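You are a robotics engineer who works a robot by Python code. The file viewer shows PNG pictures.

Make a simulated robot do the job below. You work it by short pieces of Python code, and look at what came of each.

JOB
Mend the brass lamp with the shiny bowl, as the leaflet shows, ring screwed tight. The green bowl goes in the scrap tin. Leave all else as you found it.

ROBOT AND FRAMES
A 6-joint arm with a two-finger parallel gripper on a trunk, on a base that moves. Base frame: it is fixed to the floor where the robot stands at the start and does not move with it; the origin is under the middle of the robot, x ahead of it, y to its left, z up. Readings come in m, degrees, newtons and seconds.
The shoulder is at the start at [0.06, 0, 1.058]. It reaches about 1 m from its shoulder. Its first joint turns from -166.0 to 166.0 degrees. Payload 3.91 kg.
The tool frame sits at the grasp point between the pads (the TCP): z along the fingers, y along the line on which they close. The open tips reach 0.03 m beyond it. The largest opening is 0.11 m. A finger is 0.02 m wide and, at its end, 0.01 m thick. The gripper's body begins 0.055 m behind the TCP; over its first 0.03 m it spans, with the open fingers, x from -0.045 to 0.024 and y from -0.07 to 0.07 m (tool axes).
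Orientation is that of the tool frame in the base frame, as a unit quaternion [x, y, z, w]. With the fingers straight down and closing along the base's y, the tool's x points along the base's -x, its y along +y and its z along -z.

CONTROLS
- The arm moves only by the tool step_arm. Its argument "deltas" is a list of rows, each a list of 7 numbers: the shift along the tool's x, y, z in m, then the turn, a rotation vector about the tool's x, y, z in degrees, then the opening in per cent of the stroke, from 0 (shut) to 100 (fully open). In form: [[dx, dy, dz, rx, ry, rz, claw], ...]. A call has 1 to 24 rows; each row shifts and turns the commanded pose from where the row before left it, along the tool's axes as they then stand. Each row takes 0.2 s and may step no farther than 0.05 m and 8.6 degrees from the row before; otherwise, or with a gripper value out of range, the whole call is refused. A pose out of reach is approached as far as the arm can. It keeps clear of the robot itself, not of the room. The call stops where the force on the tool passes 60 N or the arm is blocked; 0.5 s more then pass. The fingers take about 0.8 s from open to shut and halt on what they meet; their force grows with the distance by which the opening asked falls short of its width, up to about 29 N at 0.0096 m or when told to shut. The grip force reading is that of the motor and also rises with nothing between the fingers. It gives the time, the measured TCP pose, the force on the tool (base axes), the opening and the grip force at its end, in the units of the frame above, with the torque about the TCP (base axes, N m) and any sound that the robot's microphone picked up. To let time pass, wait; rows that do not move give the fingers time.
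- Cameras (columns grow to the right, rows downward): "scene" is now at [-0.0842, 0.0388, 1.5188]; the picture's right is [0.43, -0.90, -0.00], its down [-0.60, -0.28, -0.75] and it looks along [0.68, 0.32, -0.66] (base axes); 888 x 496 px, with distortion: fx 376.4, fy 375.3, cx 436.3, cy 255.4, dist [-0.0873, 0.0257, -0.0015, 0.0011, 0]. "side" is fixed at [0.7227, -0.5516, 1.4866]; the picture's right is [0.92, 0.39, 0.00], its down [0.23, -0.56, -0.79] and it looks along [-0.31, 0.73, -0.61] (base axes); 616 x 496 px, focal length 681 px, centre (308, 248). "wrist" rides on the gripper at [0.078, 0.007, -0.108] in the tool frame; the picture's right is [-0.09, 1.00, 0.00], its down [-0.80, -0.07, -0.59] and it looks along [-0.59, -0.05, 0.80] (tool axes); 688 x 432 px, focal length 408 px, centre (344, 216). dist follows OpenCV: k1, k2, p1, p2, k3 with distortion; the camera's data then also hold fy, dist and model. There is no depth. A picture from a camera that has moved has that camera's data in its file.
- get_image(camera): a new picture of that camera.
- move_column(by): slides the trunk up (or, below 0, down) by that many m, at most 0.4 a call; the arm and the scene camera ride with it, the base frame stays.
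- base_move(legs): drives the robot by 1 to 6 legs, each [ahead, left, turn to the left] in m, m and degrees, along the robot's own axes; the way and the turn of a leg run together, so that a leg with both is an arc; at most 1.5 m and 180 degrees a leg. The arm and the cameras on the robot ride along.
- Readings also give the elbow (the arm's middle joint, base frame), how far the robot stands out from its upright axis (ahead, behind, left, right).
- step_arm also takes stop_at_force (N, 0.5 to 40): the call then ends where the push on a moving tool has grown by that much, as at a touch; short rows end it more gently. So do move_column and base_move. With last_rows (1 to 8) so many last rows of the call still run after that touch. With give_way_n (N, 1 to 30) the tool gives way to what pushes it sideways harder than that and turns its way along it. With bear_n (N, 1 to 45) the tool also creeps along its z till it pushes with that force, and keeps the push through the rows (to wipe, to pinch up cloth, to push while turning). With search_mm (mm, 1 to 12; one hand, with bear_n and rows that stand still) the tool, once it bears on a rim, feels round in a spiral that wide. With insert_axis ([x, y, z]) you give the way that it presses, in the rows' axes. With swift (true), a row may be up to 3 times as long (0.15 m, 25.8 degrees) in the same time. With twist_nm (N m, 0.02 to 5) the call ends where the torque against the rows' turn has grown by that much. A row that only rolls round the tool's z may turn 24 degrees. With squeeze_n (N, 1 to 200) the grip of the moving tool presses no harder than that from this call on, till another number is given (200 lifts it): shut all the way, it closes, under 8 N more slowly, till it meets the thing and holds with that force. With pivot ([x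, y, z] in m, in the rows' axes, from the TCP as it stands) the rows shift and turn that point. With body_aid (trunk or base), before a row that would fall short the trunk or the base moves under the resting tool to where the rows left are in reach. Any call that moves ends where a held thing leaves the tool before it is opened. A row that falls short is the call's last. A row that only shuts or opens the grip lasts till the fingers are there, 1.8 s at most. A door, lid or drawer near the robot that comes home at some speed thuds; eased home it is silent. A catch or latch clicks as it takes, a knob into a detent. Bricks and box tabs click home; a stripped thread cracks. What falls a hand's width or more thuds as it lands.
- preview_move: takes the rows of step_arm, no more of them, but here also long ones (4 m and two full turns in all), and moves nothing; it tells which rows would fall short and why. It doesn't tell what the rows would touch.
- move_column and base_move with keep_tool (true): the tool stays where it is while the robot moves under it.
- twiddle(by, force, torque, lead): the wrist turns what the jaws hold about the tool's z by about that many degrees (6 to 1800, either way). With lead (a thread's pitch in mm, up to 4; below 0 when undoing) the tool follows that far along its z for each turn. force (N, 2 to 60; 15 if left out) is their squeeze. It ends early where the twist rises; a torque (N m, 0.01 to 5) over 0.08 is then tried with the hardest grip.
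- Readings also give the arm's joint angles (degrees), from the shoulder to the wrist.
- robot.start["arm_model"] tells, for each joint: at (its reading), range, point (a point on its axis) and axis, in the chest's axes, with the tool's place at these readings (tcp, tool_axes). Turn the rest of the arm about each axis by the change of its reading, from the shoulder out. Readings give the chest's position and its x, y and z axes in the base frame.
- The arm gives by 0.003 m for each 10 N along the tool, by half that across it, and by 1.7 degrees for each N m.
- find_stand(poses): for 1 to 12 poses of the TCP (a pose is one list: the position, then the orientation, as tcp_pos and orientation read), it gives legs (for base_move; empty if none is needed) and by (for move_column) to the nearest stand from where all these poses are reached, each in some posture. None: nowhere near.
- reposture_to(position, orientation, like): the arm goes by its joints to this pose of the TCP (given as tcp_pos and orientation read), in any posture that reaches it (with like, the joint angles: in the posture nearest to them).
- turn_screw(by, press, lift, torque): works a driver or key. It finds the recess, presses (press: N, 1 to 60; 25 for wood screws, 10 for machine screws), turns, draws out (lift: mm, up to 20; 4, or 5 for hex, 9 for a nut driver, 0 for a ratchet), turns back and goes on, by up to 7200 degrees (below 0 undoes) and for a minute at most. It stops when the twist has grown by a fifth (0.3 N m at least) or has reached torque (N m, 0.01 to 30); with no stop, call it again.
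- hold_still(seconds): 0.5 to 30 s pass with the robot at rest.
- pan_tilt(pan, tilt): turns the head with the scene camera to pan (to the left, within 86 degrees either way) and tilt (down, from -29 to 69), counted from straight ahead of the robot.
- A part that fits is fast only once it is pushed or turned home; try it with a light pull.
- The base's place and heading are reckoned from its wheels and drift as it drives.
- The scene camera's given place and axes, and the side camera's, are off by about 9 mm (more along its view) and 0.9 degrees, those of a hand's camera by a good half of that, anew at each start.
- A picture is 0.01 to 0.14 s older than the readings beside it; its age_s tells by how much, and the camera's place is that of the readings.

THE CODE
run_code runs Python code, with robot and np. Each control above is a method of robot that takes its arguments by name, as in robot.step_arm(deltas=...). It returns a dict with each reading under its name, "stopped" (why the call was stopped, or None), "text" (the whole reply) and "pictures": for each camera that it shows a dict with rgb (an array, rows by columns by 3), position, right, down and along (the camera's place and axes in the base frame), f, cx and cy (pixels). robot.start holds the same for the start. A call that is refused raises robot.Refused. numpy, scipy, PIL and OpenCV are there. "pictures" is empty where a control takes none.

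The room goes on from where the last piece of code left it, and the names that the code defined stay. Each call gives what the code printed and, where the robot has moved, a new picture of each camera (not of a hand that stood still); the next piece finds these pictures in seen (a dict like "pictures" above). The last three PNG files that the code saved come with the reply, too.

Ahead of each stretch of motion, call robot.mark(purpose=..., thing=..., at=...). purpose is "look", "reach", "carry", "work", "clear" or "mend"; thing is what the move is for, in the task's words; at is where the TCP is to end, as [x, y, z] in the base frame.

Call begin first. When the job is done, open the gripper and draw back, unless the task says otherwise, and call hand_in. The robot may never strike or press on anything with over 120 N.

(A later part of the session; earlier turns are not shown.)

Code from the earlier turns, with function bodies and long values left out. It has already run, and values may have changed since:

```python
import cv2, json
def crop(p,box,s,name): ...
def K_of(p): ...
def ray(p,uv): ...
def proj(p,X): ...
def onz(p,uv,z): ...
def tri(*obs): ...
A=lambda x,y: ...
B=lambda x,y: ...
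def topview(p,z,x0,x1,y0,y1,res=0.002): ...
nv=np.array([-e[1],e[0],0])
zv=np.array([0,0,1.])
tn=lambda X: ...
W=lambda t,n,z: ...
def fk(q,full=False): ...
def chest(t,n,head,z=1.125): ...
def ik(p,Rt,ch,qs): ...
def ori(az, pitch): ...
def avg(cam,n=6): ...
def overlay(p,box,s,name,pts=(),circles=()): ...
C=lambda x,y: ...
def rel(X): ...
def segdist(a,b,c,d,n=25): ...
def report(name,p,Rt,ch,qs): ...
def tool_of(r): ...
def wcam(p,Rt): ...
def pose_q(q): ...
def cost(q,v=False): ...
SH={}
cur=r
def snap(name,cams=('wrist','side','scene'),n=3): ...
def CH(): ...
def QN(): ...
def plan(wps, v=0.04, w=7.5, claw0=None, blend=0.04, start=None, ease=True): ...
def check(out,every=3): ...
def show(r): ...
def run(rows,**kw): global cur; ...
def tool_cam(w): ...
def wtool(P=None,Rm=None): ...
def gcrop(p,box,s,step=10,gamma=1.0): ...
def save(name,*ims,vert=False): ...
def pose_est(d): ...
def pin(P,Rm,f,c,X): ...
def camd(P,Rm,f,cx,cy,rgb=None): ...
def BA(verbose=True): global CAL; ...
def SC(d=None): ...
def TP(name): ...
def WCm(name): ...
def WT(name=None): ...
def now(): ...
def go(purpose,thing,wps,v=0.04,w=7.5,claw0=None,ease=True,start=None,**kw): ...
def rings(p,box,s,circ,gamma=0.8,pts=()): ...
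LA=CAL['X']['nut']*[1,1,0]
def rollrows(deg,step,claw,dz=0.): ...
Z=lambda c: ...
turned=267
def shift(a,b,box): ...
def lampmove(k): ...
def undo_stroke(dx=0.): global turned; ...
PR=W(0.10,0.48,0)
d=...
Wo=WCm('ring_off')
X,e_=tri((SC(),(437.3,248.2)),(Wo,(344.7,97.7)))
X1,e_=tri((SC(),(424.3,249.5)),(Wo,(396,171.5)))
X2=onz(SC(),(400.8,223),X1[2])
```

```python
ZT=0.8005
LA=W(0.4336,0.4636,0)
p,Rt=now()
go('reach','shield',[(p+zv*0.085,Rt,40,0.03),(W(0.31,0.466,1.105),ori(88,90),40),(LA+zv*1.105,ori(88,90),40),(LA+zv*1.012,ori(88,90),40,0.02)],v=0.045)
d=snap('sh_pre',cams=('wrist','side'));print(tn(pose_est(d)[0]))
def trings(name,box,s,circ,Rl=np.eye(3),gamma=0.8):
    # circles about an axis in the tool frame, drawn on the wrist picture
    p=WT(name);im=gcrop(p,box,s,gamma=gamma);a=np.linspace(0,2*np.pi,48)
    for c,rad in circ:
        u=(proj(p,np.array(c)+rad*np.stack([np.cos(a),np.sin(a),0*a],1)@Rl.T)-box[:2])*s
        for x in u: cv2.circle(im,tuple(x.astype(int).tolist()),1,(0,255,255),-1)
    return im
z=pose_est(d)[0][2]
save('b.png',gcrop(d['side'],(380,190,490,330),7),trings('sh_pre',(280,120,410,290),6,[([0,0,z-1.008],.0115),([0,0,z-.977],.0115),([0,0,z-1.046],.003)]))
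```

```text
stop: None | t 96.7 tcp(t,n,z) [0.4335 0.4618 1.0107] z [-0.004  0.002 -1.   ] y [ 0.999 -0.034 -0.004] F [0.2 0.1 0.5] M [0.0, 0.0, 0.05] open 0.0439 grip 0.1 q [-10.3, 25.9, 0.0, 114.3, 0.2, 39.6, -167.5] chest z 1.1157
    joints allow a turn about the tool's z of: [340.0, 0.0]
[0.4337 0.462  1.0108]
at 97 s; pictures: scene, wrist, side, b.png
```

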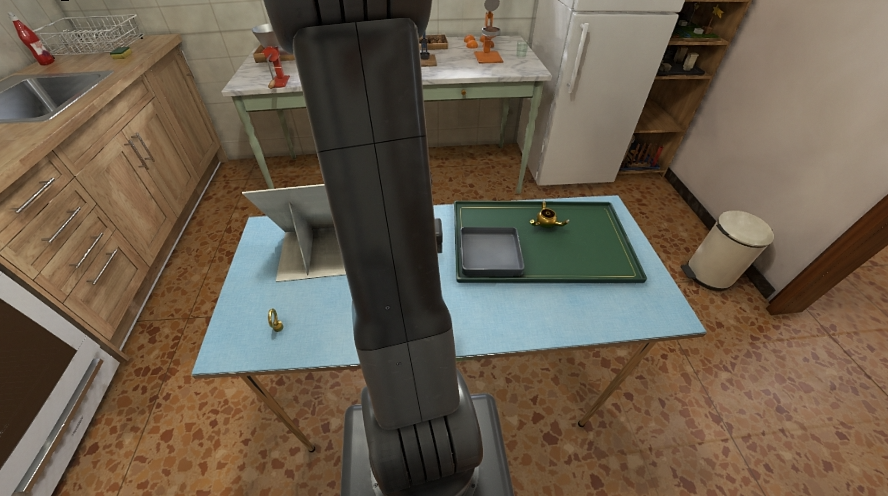

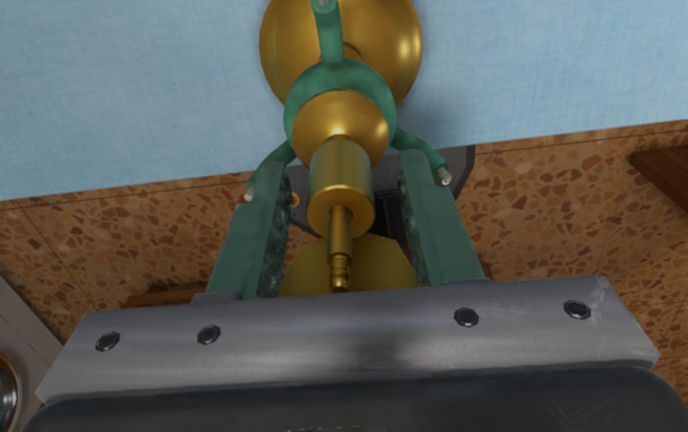

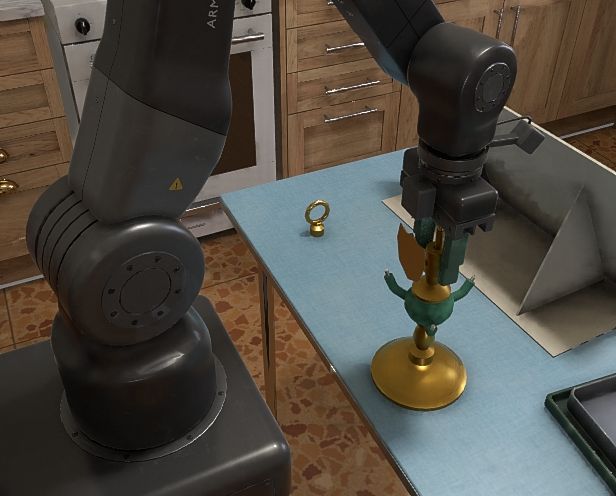

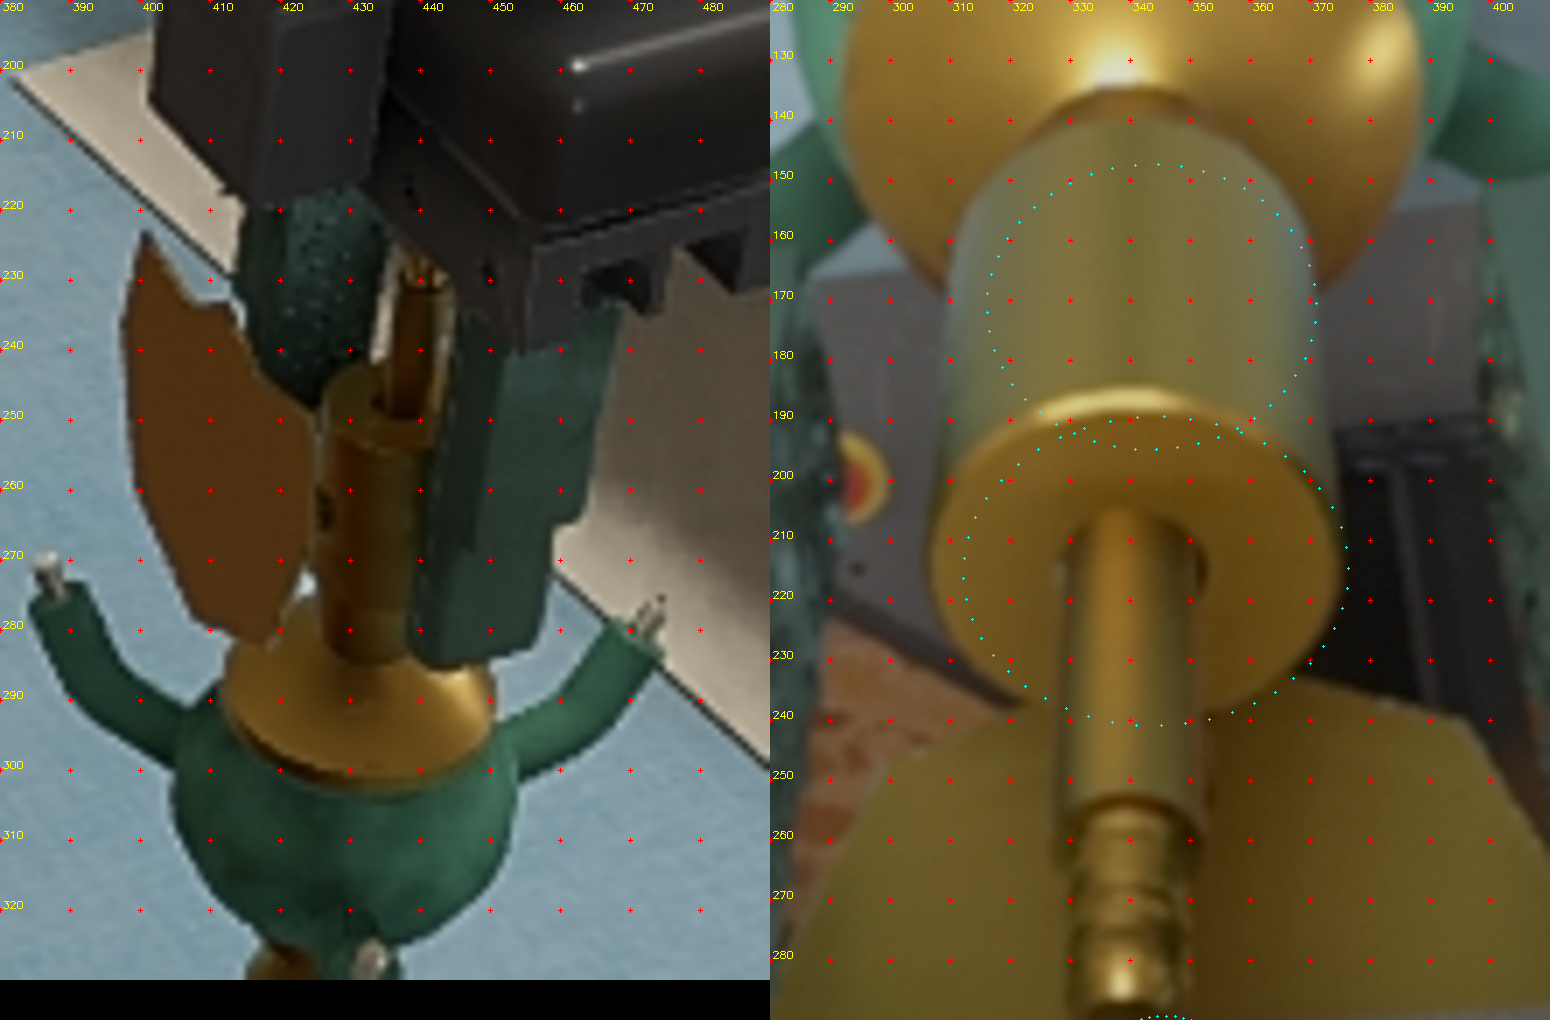

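```python
run([[0.001,-0.0012,0,0,0,0,32],Z(0)])
d=snap('sh_g',cams=('wrist','side'));print(tn(pose_est(d)[0]))
def vert(dz,step=0.005,claw=0):
    p,Rt=now();n=int(np.ceil(abs(dz)/step));return [[*map(float,Rt.T@zv*dz/n),0,0,0,claw]]*n
robot.mark(purpose='carry',thing='shield',at=(LA+zv*1.096).tolist())
run(vert(0.085),stop_at_force=6)
d=snap('sh_up',cams=('wrist','side'));print(tn(pose_est(d)[0]),lampmove('sh_up'))
save('a.png',gcrop(SH['sh_g']['wrist'],(280,80,410,300),5),gcrop(d['wrist'],(280,80,410,300),5))
save('b.png',gcrop(d['side'],(380,130,490,330),6))
```

```text
stop: None | t 97.6 tcp(t,n,z) [0.4325 0.4638 1.0111] z [-0.002  0.001 -1.   ] y [ 0.999 -0.034 -0.002] F [0.9 0.8 0.9] M [-0.01, 0.01, 0.02] open 0.0248 grip 29.0 q [-10.4, 26.2, 0.0, 114.0, 0.2, 39.7, -167.3] chest z 1.1157
    joints allow a turn about the tool's z of: [340.0, 0.0]
[0.4325 0.4638 1.0107]
stop: None | t 101.5 tcp(t,n,z) [0.432  0.4615 1.0966] z [-0.004  0.002 -1.   ] y [ 0.999 -0.034 -0.004] F [-1.2 -0.5 -0.5] M [0.01, -0.01, -0.02] open 0.0248 grip 29.0 q [-10.5, 15.2, 0.0, 108.9, 0.2, 55.8, -167.1] chest z 1.1157
    joints allow a turn about the tool's z of: [340.0, 0.0]
[0.4317 0.4617 1.0964] [ 0.01 -0.09]
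at 102 s; pictures: scene, wrist, side, a.png, b.png
```

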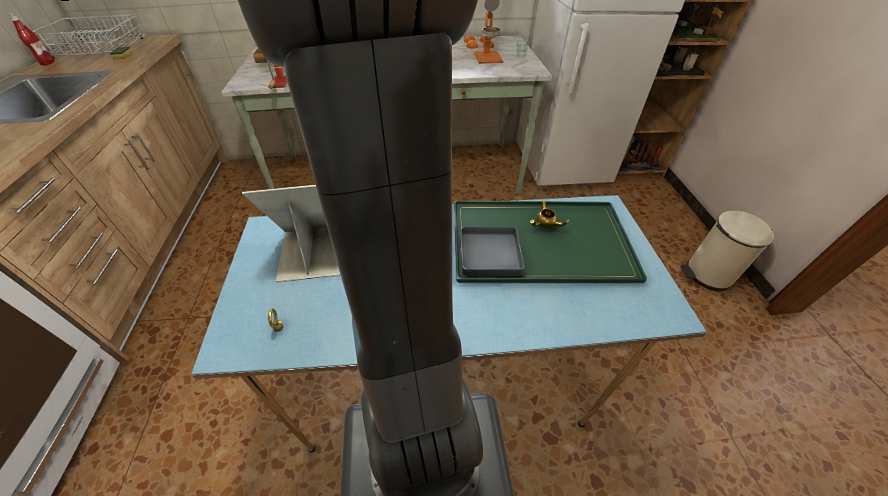

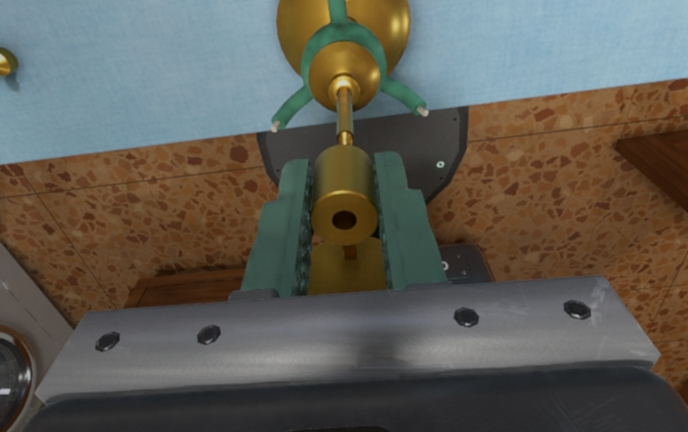

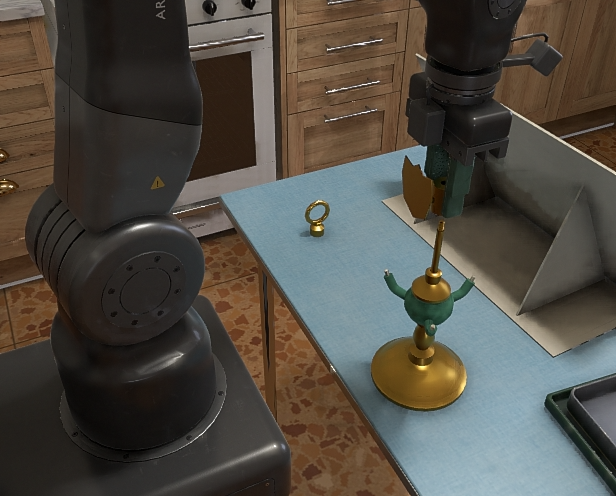

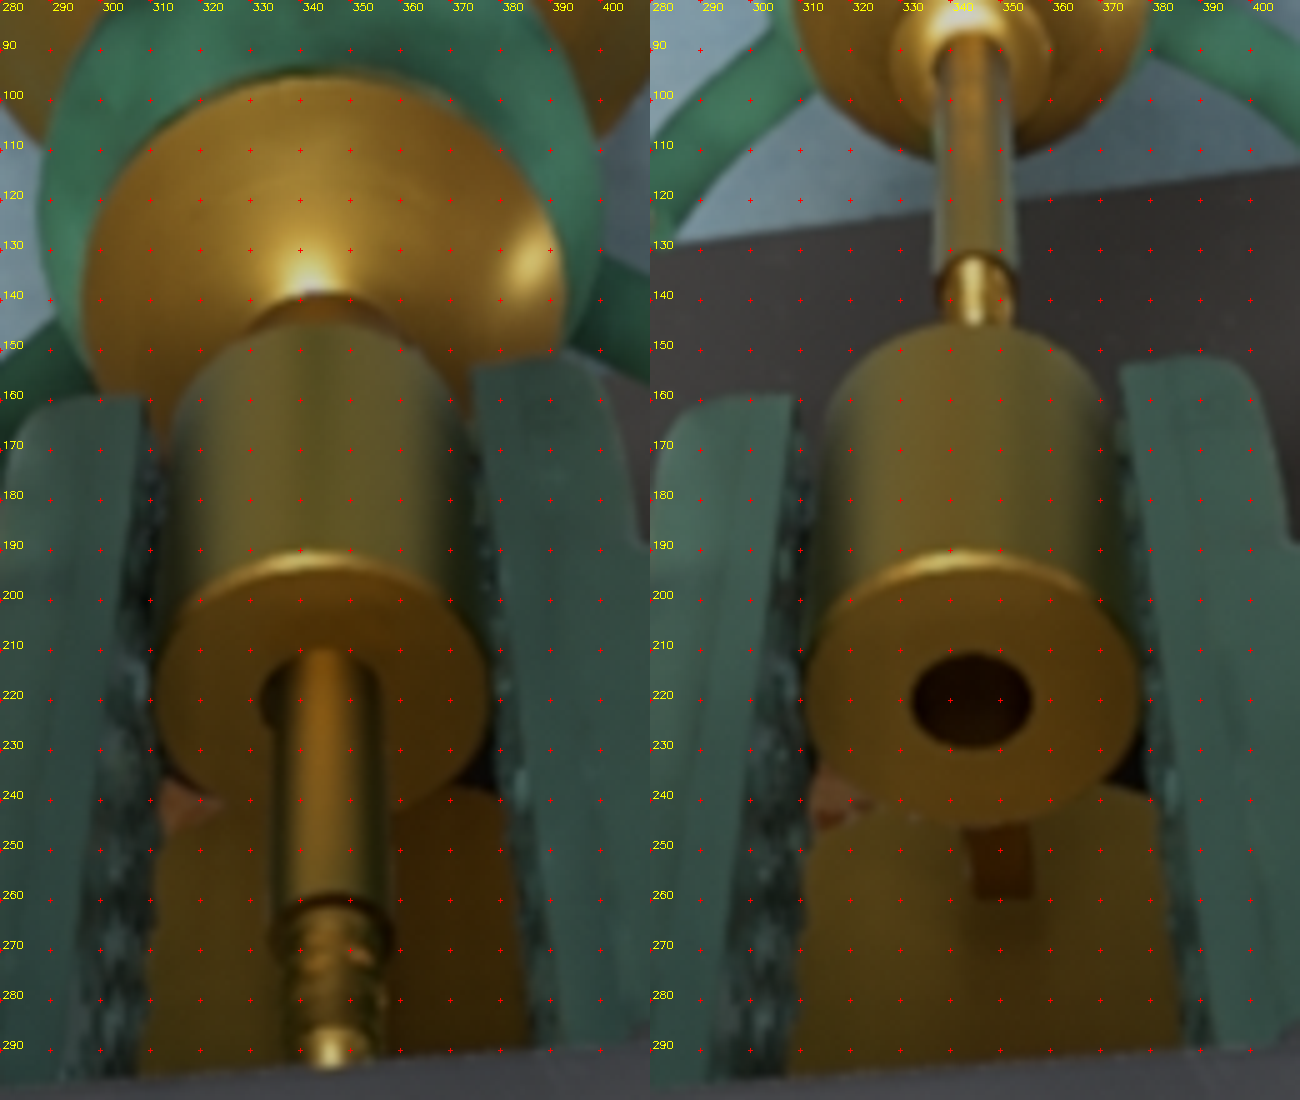

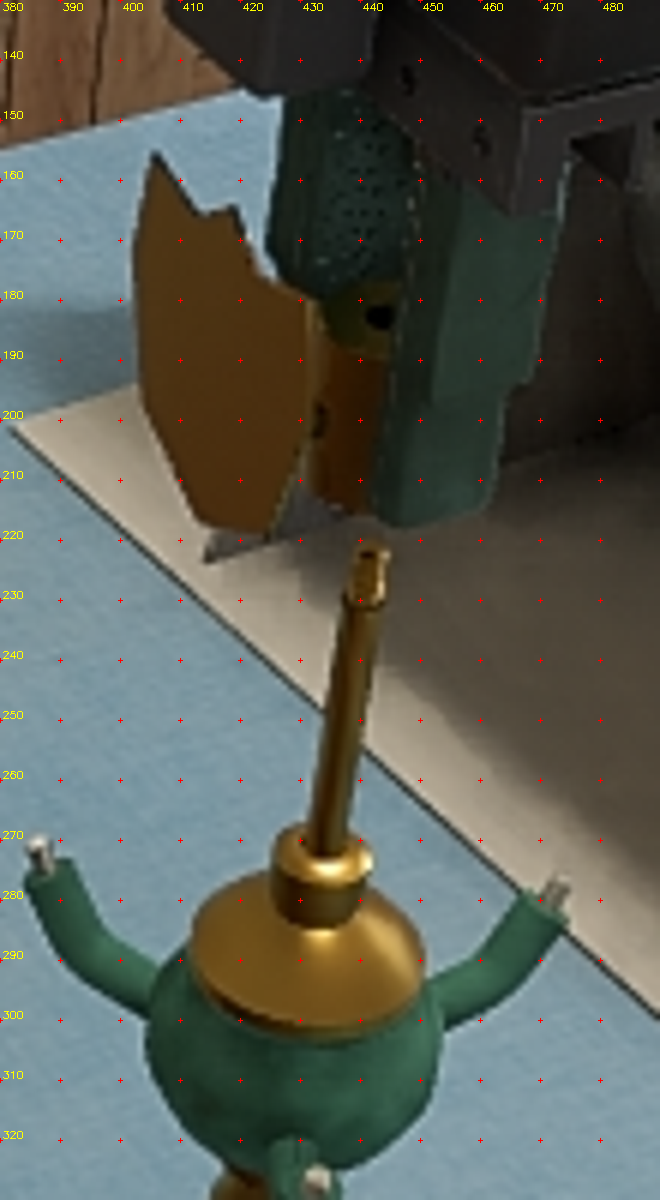

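```python
def onplane(p,uv,X0,nrm):
    o,v=ray(p,uv);return o+v*np.dot(X0-o,nrm)/np.dot(v,nrm)
def onaxis(p,uv,X0):
    o,v=ray(p,uv);h=v*[1,1,0];return onplane(p,uv,X0,h)
for uv in[(408.3,278.5),(418,282.3)]: print('plate bottom',tn(onplane(SC(),uv,W(0.433,0.4272,1),nv)))
print('knob top',tn(onaxis(SC(),(433.7,272.5),LA)),tn(tri((SC(),(433.7,272.5)),(WCm('sh_up'),(344,92.5)))[0]))
h=(SC()['position']-LA)*[1,1,0];h/=np.linalg.norm(h)
print('knob bottom',tn(onaxis(SC(),(432.5,284.8),LA+h*0.009)))
print('sleeve bottom (tool z)',onplane(WT(),(341,144.5),np.array([0.012,0,0]),np.array([1.,0,0])),'top',onplane(WT(),(344.3,220),np.zeros(3),np.array([1.,0,0])))
print('rod top',tn(onaxis(SC(),(442,222),LA)))
```

```text
plate bottom [0.4355 0.4272 0.978 ]
plate bottom [0.4544 0.4272 0.9875]
knob top [0.4332 0.4632 0.9724] [0.4327 0.4632 0.9721]
knob bottom [0.4408 0.4582 0.9614]
sleeve bottom (tool z) [0.012  0.0001 0.0355] top [ 0.     -0.      0.0007]
rod top [0.4337 0.4637 1.0447]
at 102 s; pictures: none, as the robot has not moved
```

```python
PS=W(0.185,0.50,0)
go('carry','shield',[(W(0.39,0.468,1.10),ori(88,90),0),(W(0.27,0.49,1.08),ori(90,90),0),(PS+zv*0.94,ori(90,90),0),(PS+zv*0.846,ori(90,90),0,0.025)],v=0.045)
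robot.mark(purpose='carry',thing='shield',at=(PS+zv*0.837).tolist())
run([[0,0,0.002,0,0,0,0]]*9,stop_at_force=2.5)
if cur['stopped']:
    d=snap('sh_set',cams=('wrist','side'));print(tn(pose_est(d)[0]))
    robot.mark(purpose='clear',thing='shield',at=(PS+zv*0.837).tolist())
    run([Z(27),Z(36)])
    d=snap('sh_rel');print(tn(pose_est(d)[0]))
    save('b.png',gcrop(d['side'],(300,180,390,290),7),gcrop(SH['sh_set']['wrist'],(280,100,410,300),4),gcrop(d['wrist'],(280,100,410,300),4))
```

```text
stop: None | t 105.0 tcp(t,n,z) [0.1855 0.5017 0.845 ] z [ 0.001 -0.003 -1.   ] y [ 1.    -0.004  0.001] F [ 0.5 -0.2  0. ] M [0.02, -0.02, 0.01] open 0.0248 grip 28.9 q [-40.8, 56.6, 0.0, 96.9, -0.1, 26.5, -138.5] chest z 1.1171
    joints allow a turn about the tool's z of: [310.0, -30.0]
stop: stopped in row 7: the force on the tool changed by as much as was asked; the commanded pose now lies on the row's line, as far along as the tool got | t 106.8 tcp(t,n,z) [0.1856 0.5007 0.8355] z [ 0.001 -0.003 -1.   ] y [ 1.    -0.005  0.001] F [-0.1 -0.1 -1. ] M [-0.02, 0.0, 0.01] open 0.0248 grip 29.1 q [-40.6, 57.9, 0.0, 96.5, -0.1, 25.5, -138.6] chest z 1.1171
    joints allow a turn about the tool's z of: [310.0, -30.0]
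    stopped in row 7: the force on the tool changed by as much as was asked; the commanded pose now lies on the row's line, as far along as the tool got
[0.1871 0.5012 0.8363]
stop: None | t 108.0 tcp(t,n,z) [0.186  0.5009 0.8358] z [ 0.002 -0.005 -1.   ] y [ 1.    -0.005  0.002] F [ 0.   0.8 -0.3] M [0.0, 0.01, 0.03] open 0.0397 grip 0.0 q [-40.6, 57.9, 0.0, 96.5, -0.1, 25.8, -138.7] chest z 1.1171
    mean force: [-0.07, -0.25, -0.37]
    joints allow a turn about the tool's z of: [310.0, -30.0]
[0.187  0.501  0.8359]
at 108 s; pictures: scene, wrist, side, b.png
```

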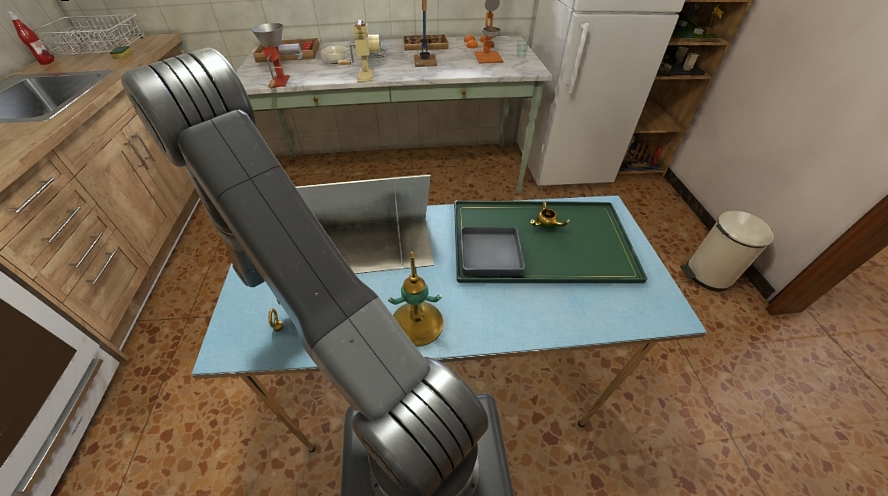

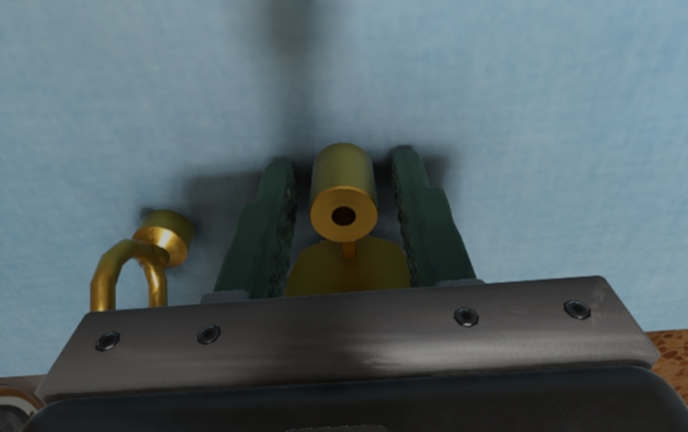

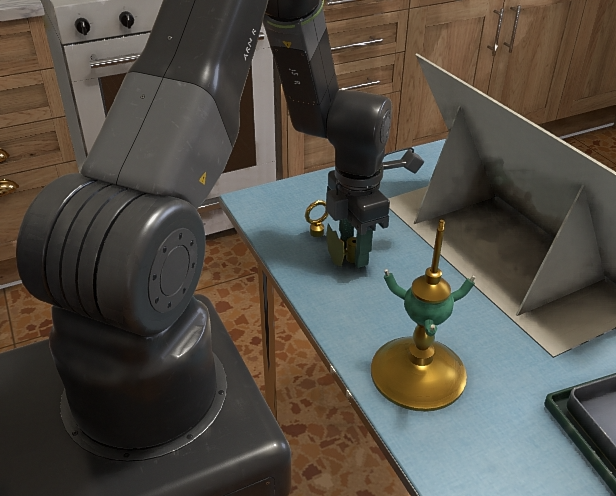

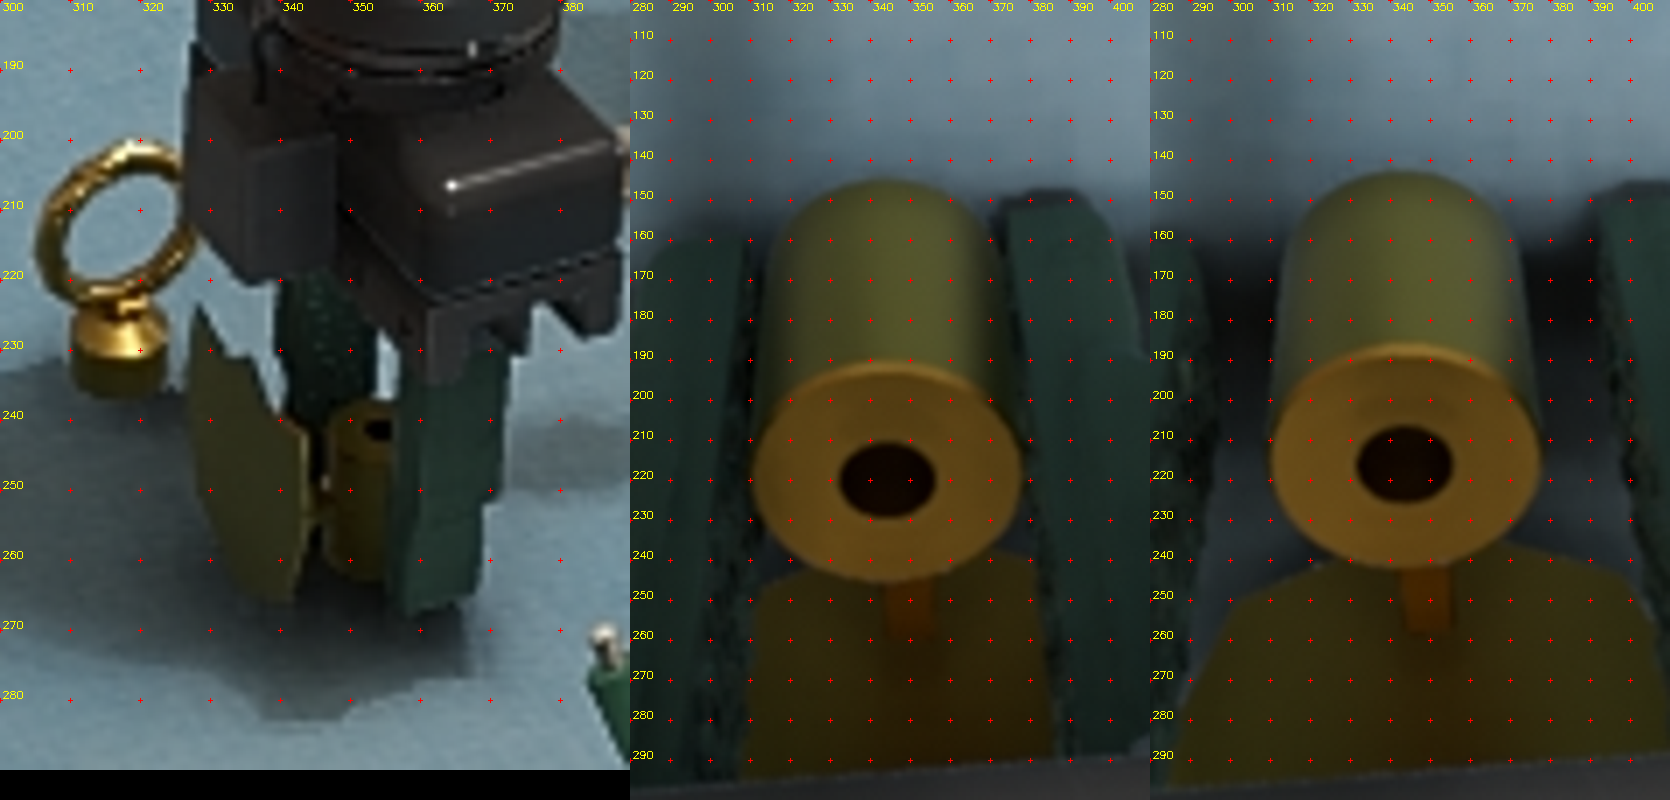

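```python
LA=W(0.4329,0.4634,0)
p,Rt=now()
go('reach','lid',[(p+zv*0.11,Rt,36,0.03),(W(0.32,0.475,1.10),ori(86,90),33),(LA+zv*1.10,ori(86,90),33),(LA+zv*1.003,ori(86,90),33,0.02)],v=0.045,claw0=36)
d=snap('lid_pre',cams=('wrist','side'));print(tn(pose_est(d)[0]))
z=pose_est(d)[0][2]
save('b.png',gcrop(d['side'],(380,190,490,330),7),trings('lid_pre',(280,90,410,300),5,[([0,0,z-.9724],.009),([0,0,z-.9614],.009),([0,0,z-.947],.022),([0,0,z-1.036],.0036)]))
```

```text
stop: None | t 112.5 tcp(t,n,z) [0.4328 0.4641 1.003 ] z [-0.003  0.004 -1.   ] y [ 0.998 -0.068 -0.003] F [ 0.6 -0.5 -0.4] M [0.0, -0.01, 0.0] open 0.0366 grip 0.0 q [-10.3, 27.4, 0.0, 114.5, 0.0, 37.9, -165.5] chest z 1.1175
    joints allow a turn about the tool's z of: [330.0, 0.0]
[0.4335 0.4634 1.0027]
at 113 s; pictures: scene, wrist, side, b.png
```

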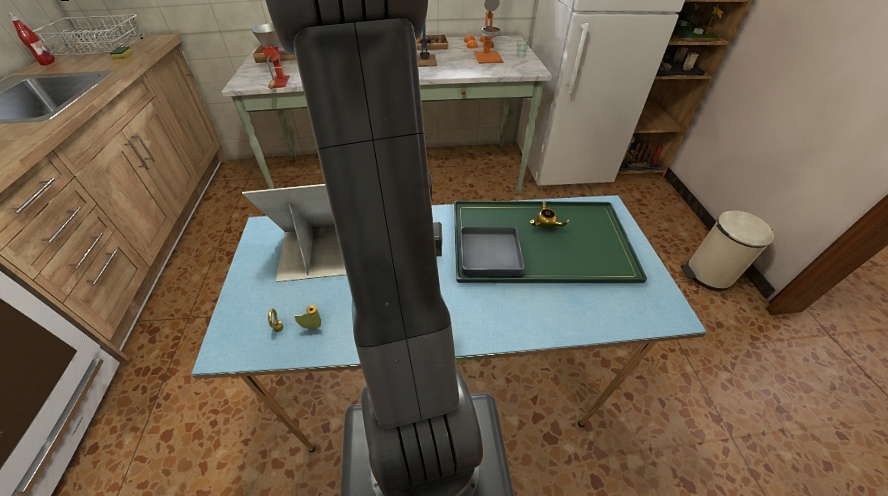

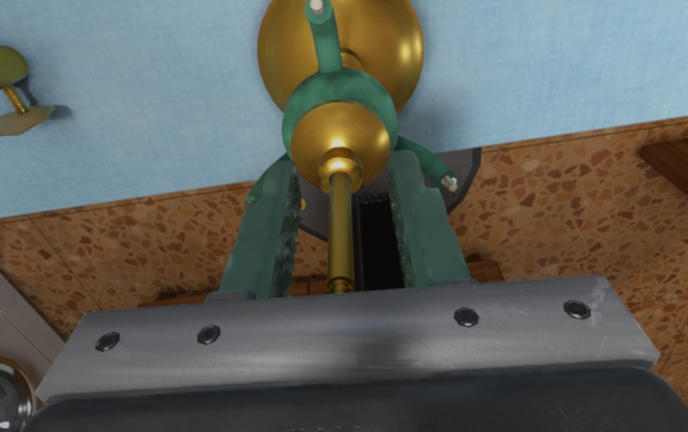

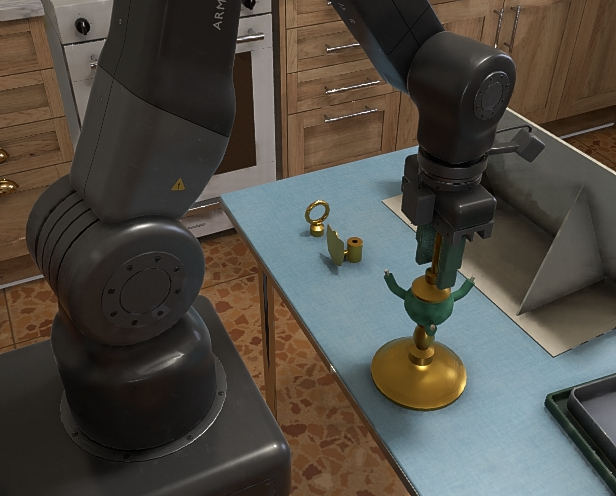

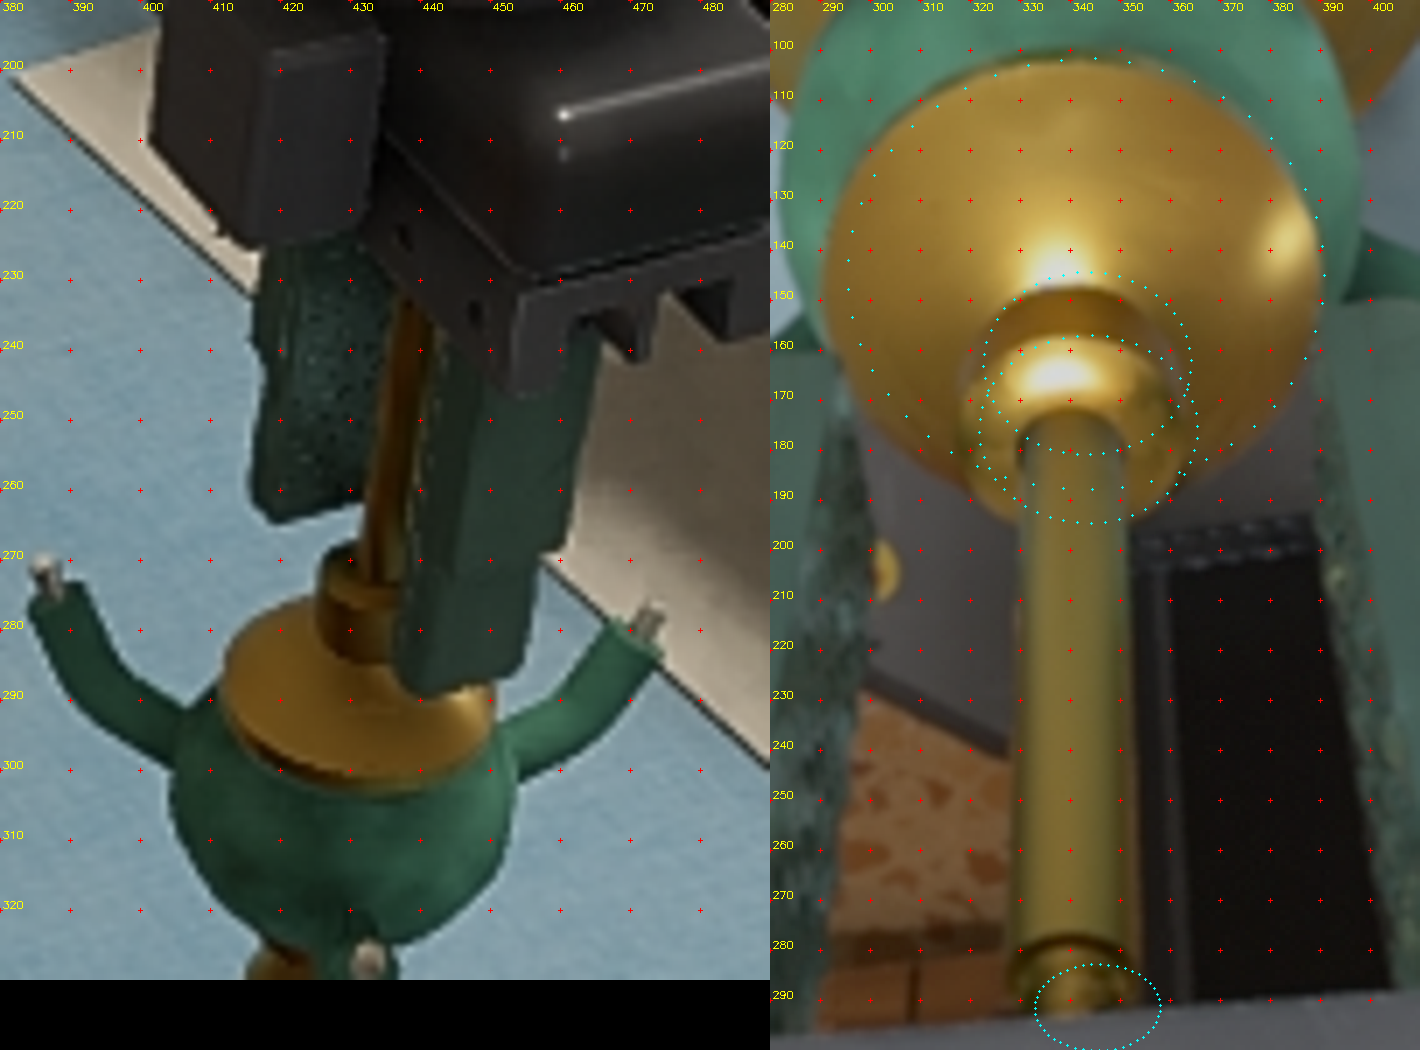

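```python
robot.mark(purpose='reach',thing='lid',at=(LA+zv*0.994).tolist())
run([[0,-0.0013/3,0.003,0,0,0,28]]*3,stop_at_force=4)
if not cur['stopped']:
    run([Z(0)])
    d=snap('lid_g',cams=('wrist','side'));print(tn(pose_est(d)[0]))
    if 0.015<cur['opening']<0.021:
        robot.mark(purpose='carry',thing='lid',at=(LA+zv*1.112).tolist())
        run(vert(0.118),stop_at_force=6)
        d=snap('lid_up',cams=('wrist','side'));print(tn(pose_est(d)[0]),lampmove('lid_up'))
    save('a.png',gcrop(SH['lid_g']['wrist'],(280,60,410,300),5),gcrop(d['wrist'],(260,0,430,240),5))
    save('b.png',gcrop(d['side'],(380,130,490,350),6))
```

```text
stop: None | t 113.6 tcp(t,n,z) [0.4321 0.4638 0.9933] z [-0.001  0.003 -1.   ] y [ 0.998 -0.068 -0.001] F [0.1 0.1 0.2] M [0.02, 0.01, 0.02] open 0.0305 grip 0.1 q [-10.6, 28.8, 0.0, 114.8, 0.0, 36.2, -165.1] chest z 1.1175
    joints allow a turn about the tool's z of: [330.0, 0.0]
stop: None | t 114.4 tcp(t,n,z) [0.4317 0.4634 0.9932] z [-0.001  0.003 -1.   ] y [ 0.998 -0.068 -0.001] F [ 2.8 -0.1 -0.8] M [-0.01, -0.02, 0.0] open 0.018 grip 28.9 q [-10.6, 28.7, 0.0, 114.8, -0.1, 36.3, -165.0] chest z 1.1175
    mean force: [0.82, -0.51, -0.1]
    joints allow a turn about the tool's z of: [330.0, 0.0]
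[0.4319 0.4634 0.9939]
stop: None | t 119.6 tcp(t,n,z) [0.4308 0.4641 1.1115] z [-0.001  0.003 -1.   ] y [ 0.998 -0.068 -0.001] F [ 0.4 -1.1 -0.1] M [0.02, -0.01, -0.01] open 0.018 grip 29.3 q [-10.6, 14.0, 0.0, 107.3, 0.0, 58.5, -165.1] chest z 1.1175
    joints allow a turn about the tool's z of: [330.0, 0.0]
[0.4312 0.4642 1.1119] [-0.02 -0.12]
at 120 s; pictures: scene, wrist, side, a.png, b.png
```

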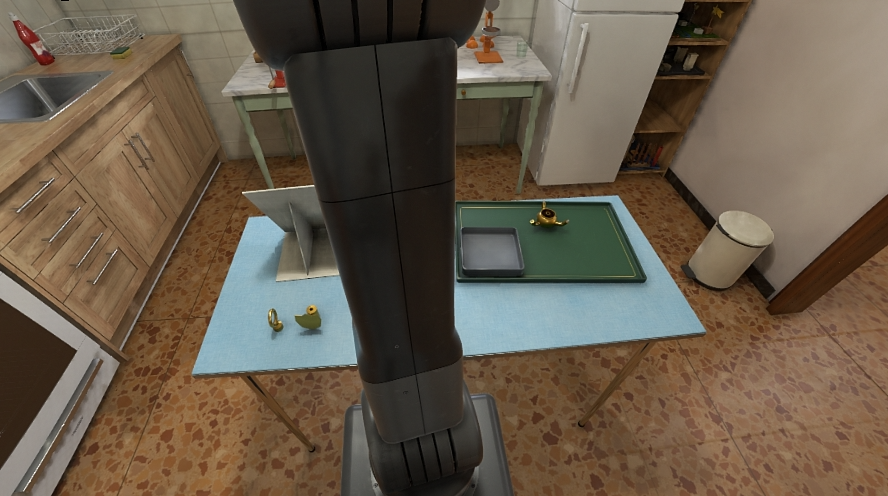

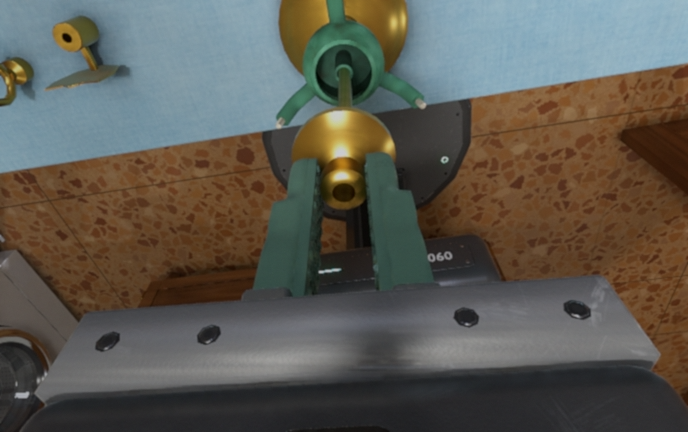

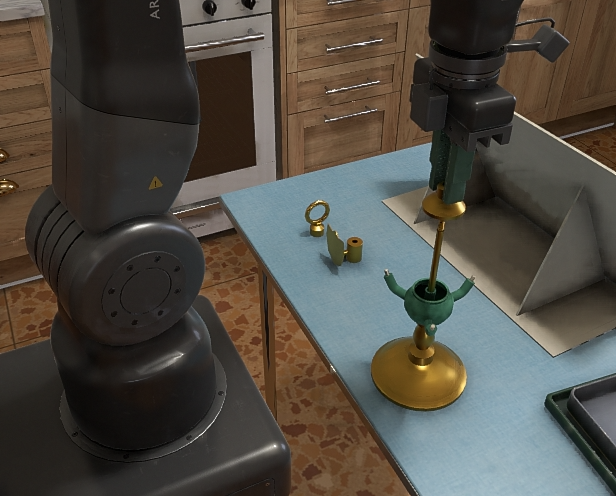

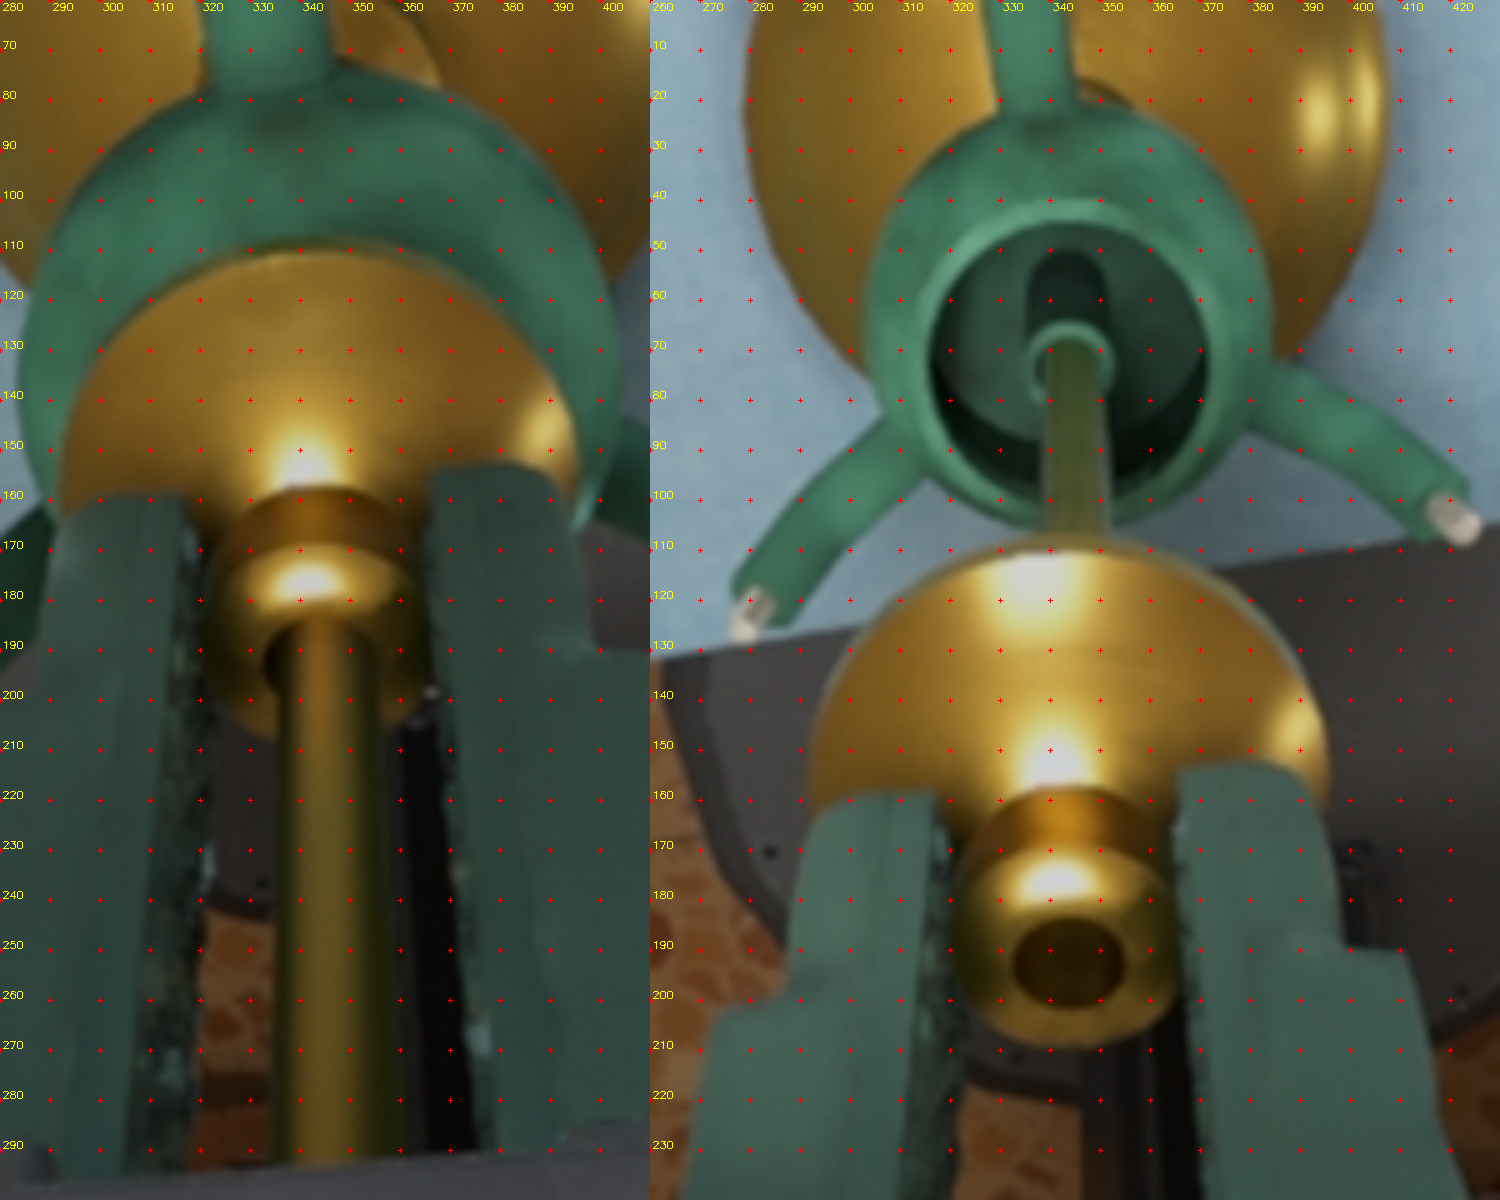

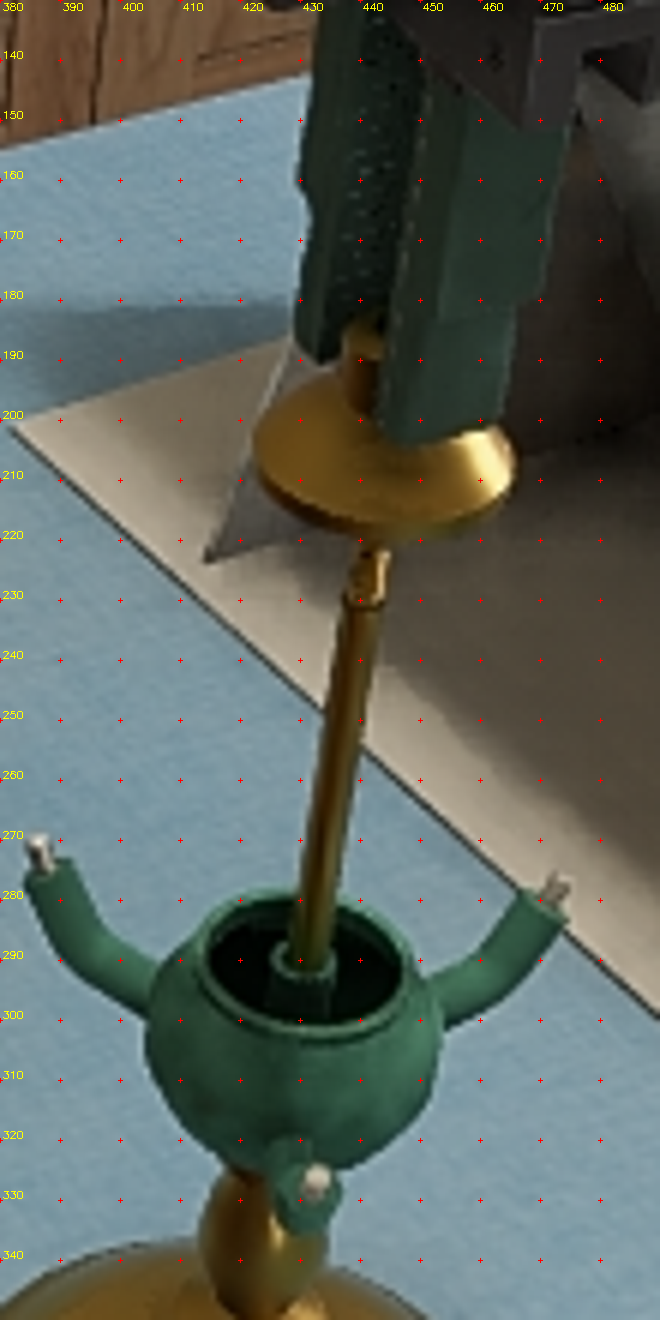

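```python
PL=W(0.268,0.50,0)
go('carry','lid',[(W(0.39,0.47,1.115),ori(87,90),0),(W(0.29,0.495,1.08),ori(90,90),0),(PL+zv*0.97,ori(90,90),0),(PL+zv*0.862,ori(90,90),0,0.025)],v=0.045)
robot.mark(purpose='carry',thing='lid',at=(PL+zv*0.851).tolist())
run([[0,0,0.002,0,0,0,0]]*10,stop_at_force=2.5)
if cur['stopped']:
    d=snap('lid_set',cams=('wrist','side'));print(tn(pose_est(d)[0]))
    robot.mark(purpose='clear',thing='lid',at=(PL+zv*0.851).tolist())
    run([Z(33)])
    d=snap('lid_rel',n=4);print(tn(pose_est(d)[0]))
    save('b.png',gcrop(d['side'],(375,255,485,365),7),gcrop(d['wrist'],(280,90,410,280),4))
    save('a.png',gcrop(SH['ring_rel']['scene'],(380,245,455,350),10,gamma=.7),gcrop(SH['ring_rel']['scene'],(520,190,580,240),14,gamma=.7))
```

```text
stop: None | t 122.5 tcp(t,n,z) [0.2695 0.5015 0.8628] z [-0.004  0.002 -1.   ] y [ 1.    -0.004 -0.004] F [-0.6  0.1 -0.7] M [-0.01, 0.02, -0.02] open 0.018 grip 29.2 q [-31.8, 52.4, 0.0, 104.1, 0.1, 23.2, -147.8] chest z 1.1175
    joints allow a turn about the tool's z of: [320.0, -20.0]
stop: stopped in row 9: the force on the tool changed by as much as was asked; the commanded pose now lies on the row's line, as far along as the tool got | t 124.7 tcp(t,n,z) [0.2693 0.4984 0.8487] z [-0.004  0.002 -1.   ] y [ 1.    -0.004 -0.004] F [-0.3 -0.7 -1.3] M [0.01, -0.01, 0.03] open 0.018 grip 29.0 q [-31.9, 54.6, 0.0, 104.2, 0.1, 21.0, -147.6] chest z 1.1174
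    joints allow a turn about the tool's z of: [320.0, -20.0]
    stopped in row 9: the force on the tool changed by as much as was asked; the commanded pose now lies on the row's line, as far along as the tool got
[0.2699 0.4982 0.8484]
stop: None | t 125.5 tcp(t,n,z) [0.2687 0.4994 0.8481] z [-0.004  0.002 -1.   ] y [ 1.    -0.004 -0.004] F [ 0.5  0.2 -0.7] M [0.0, -0.02, 0.04] open 0.0358 grip 0.1 q [-32.0, 54.5, 0.0, 104.1, 0.1, 21.2, -147.5] chest z 1.1175
    mean force: [-0.37, 0.01, -0.12]
    joints allow a turn about the tool's z of: [320.0, -20.0]
[0.2691 0.4986 0.8483]
at 126 s; pictures: scene, wrist, side, b.png, a.png
```

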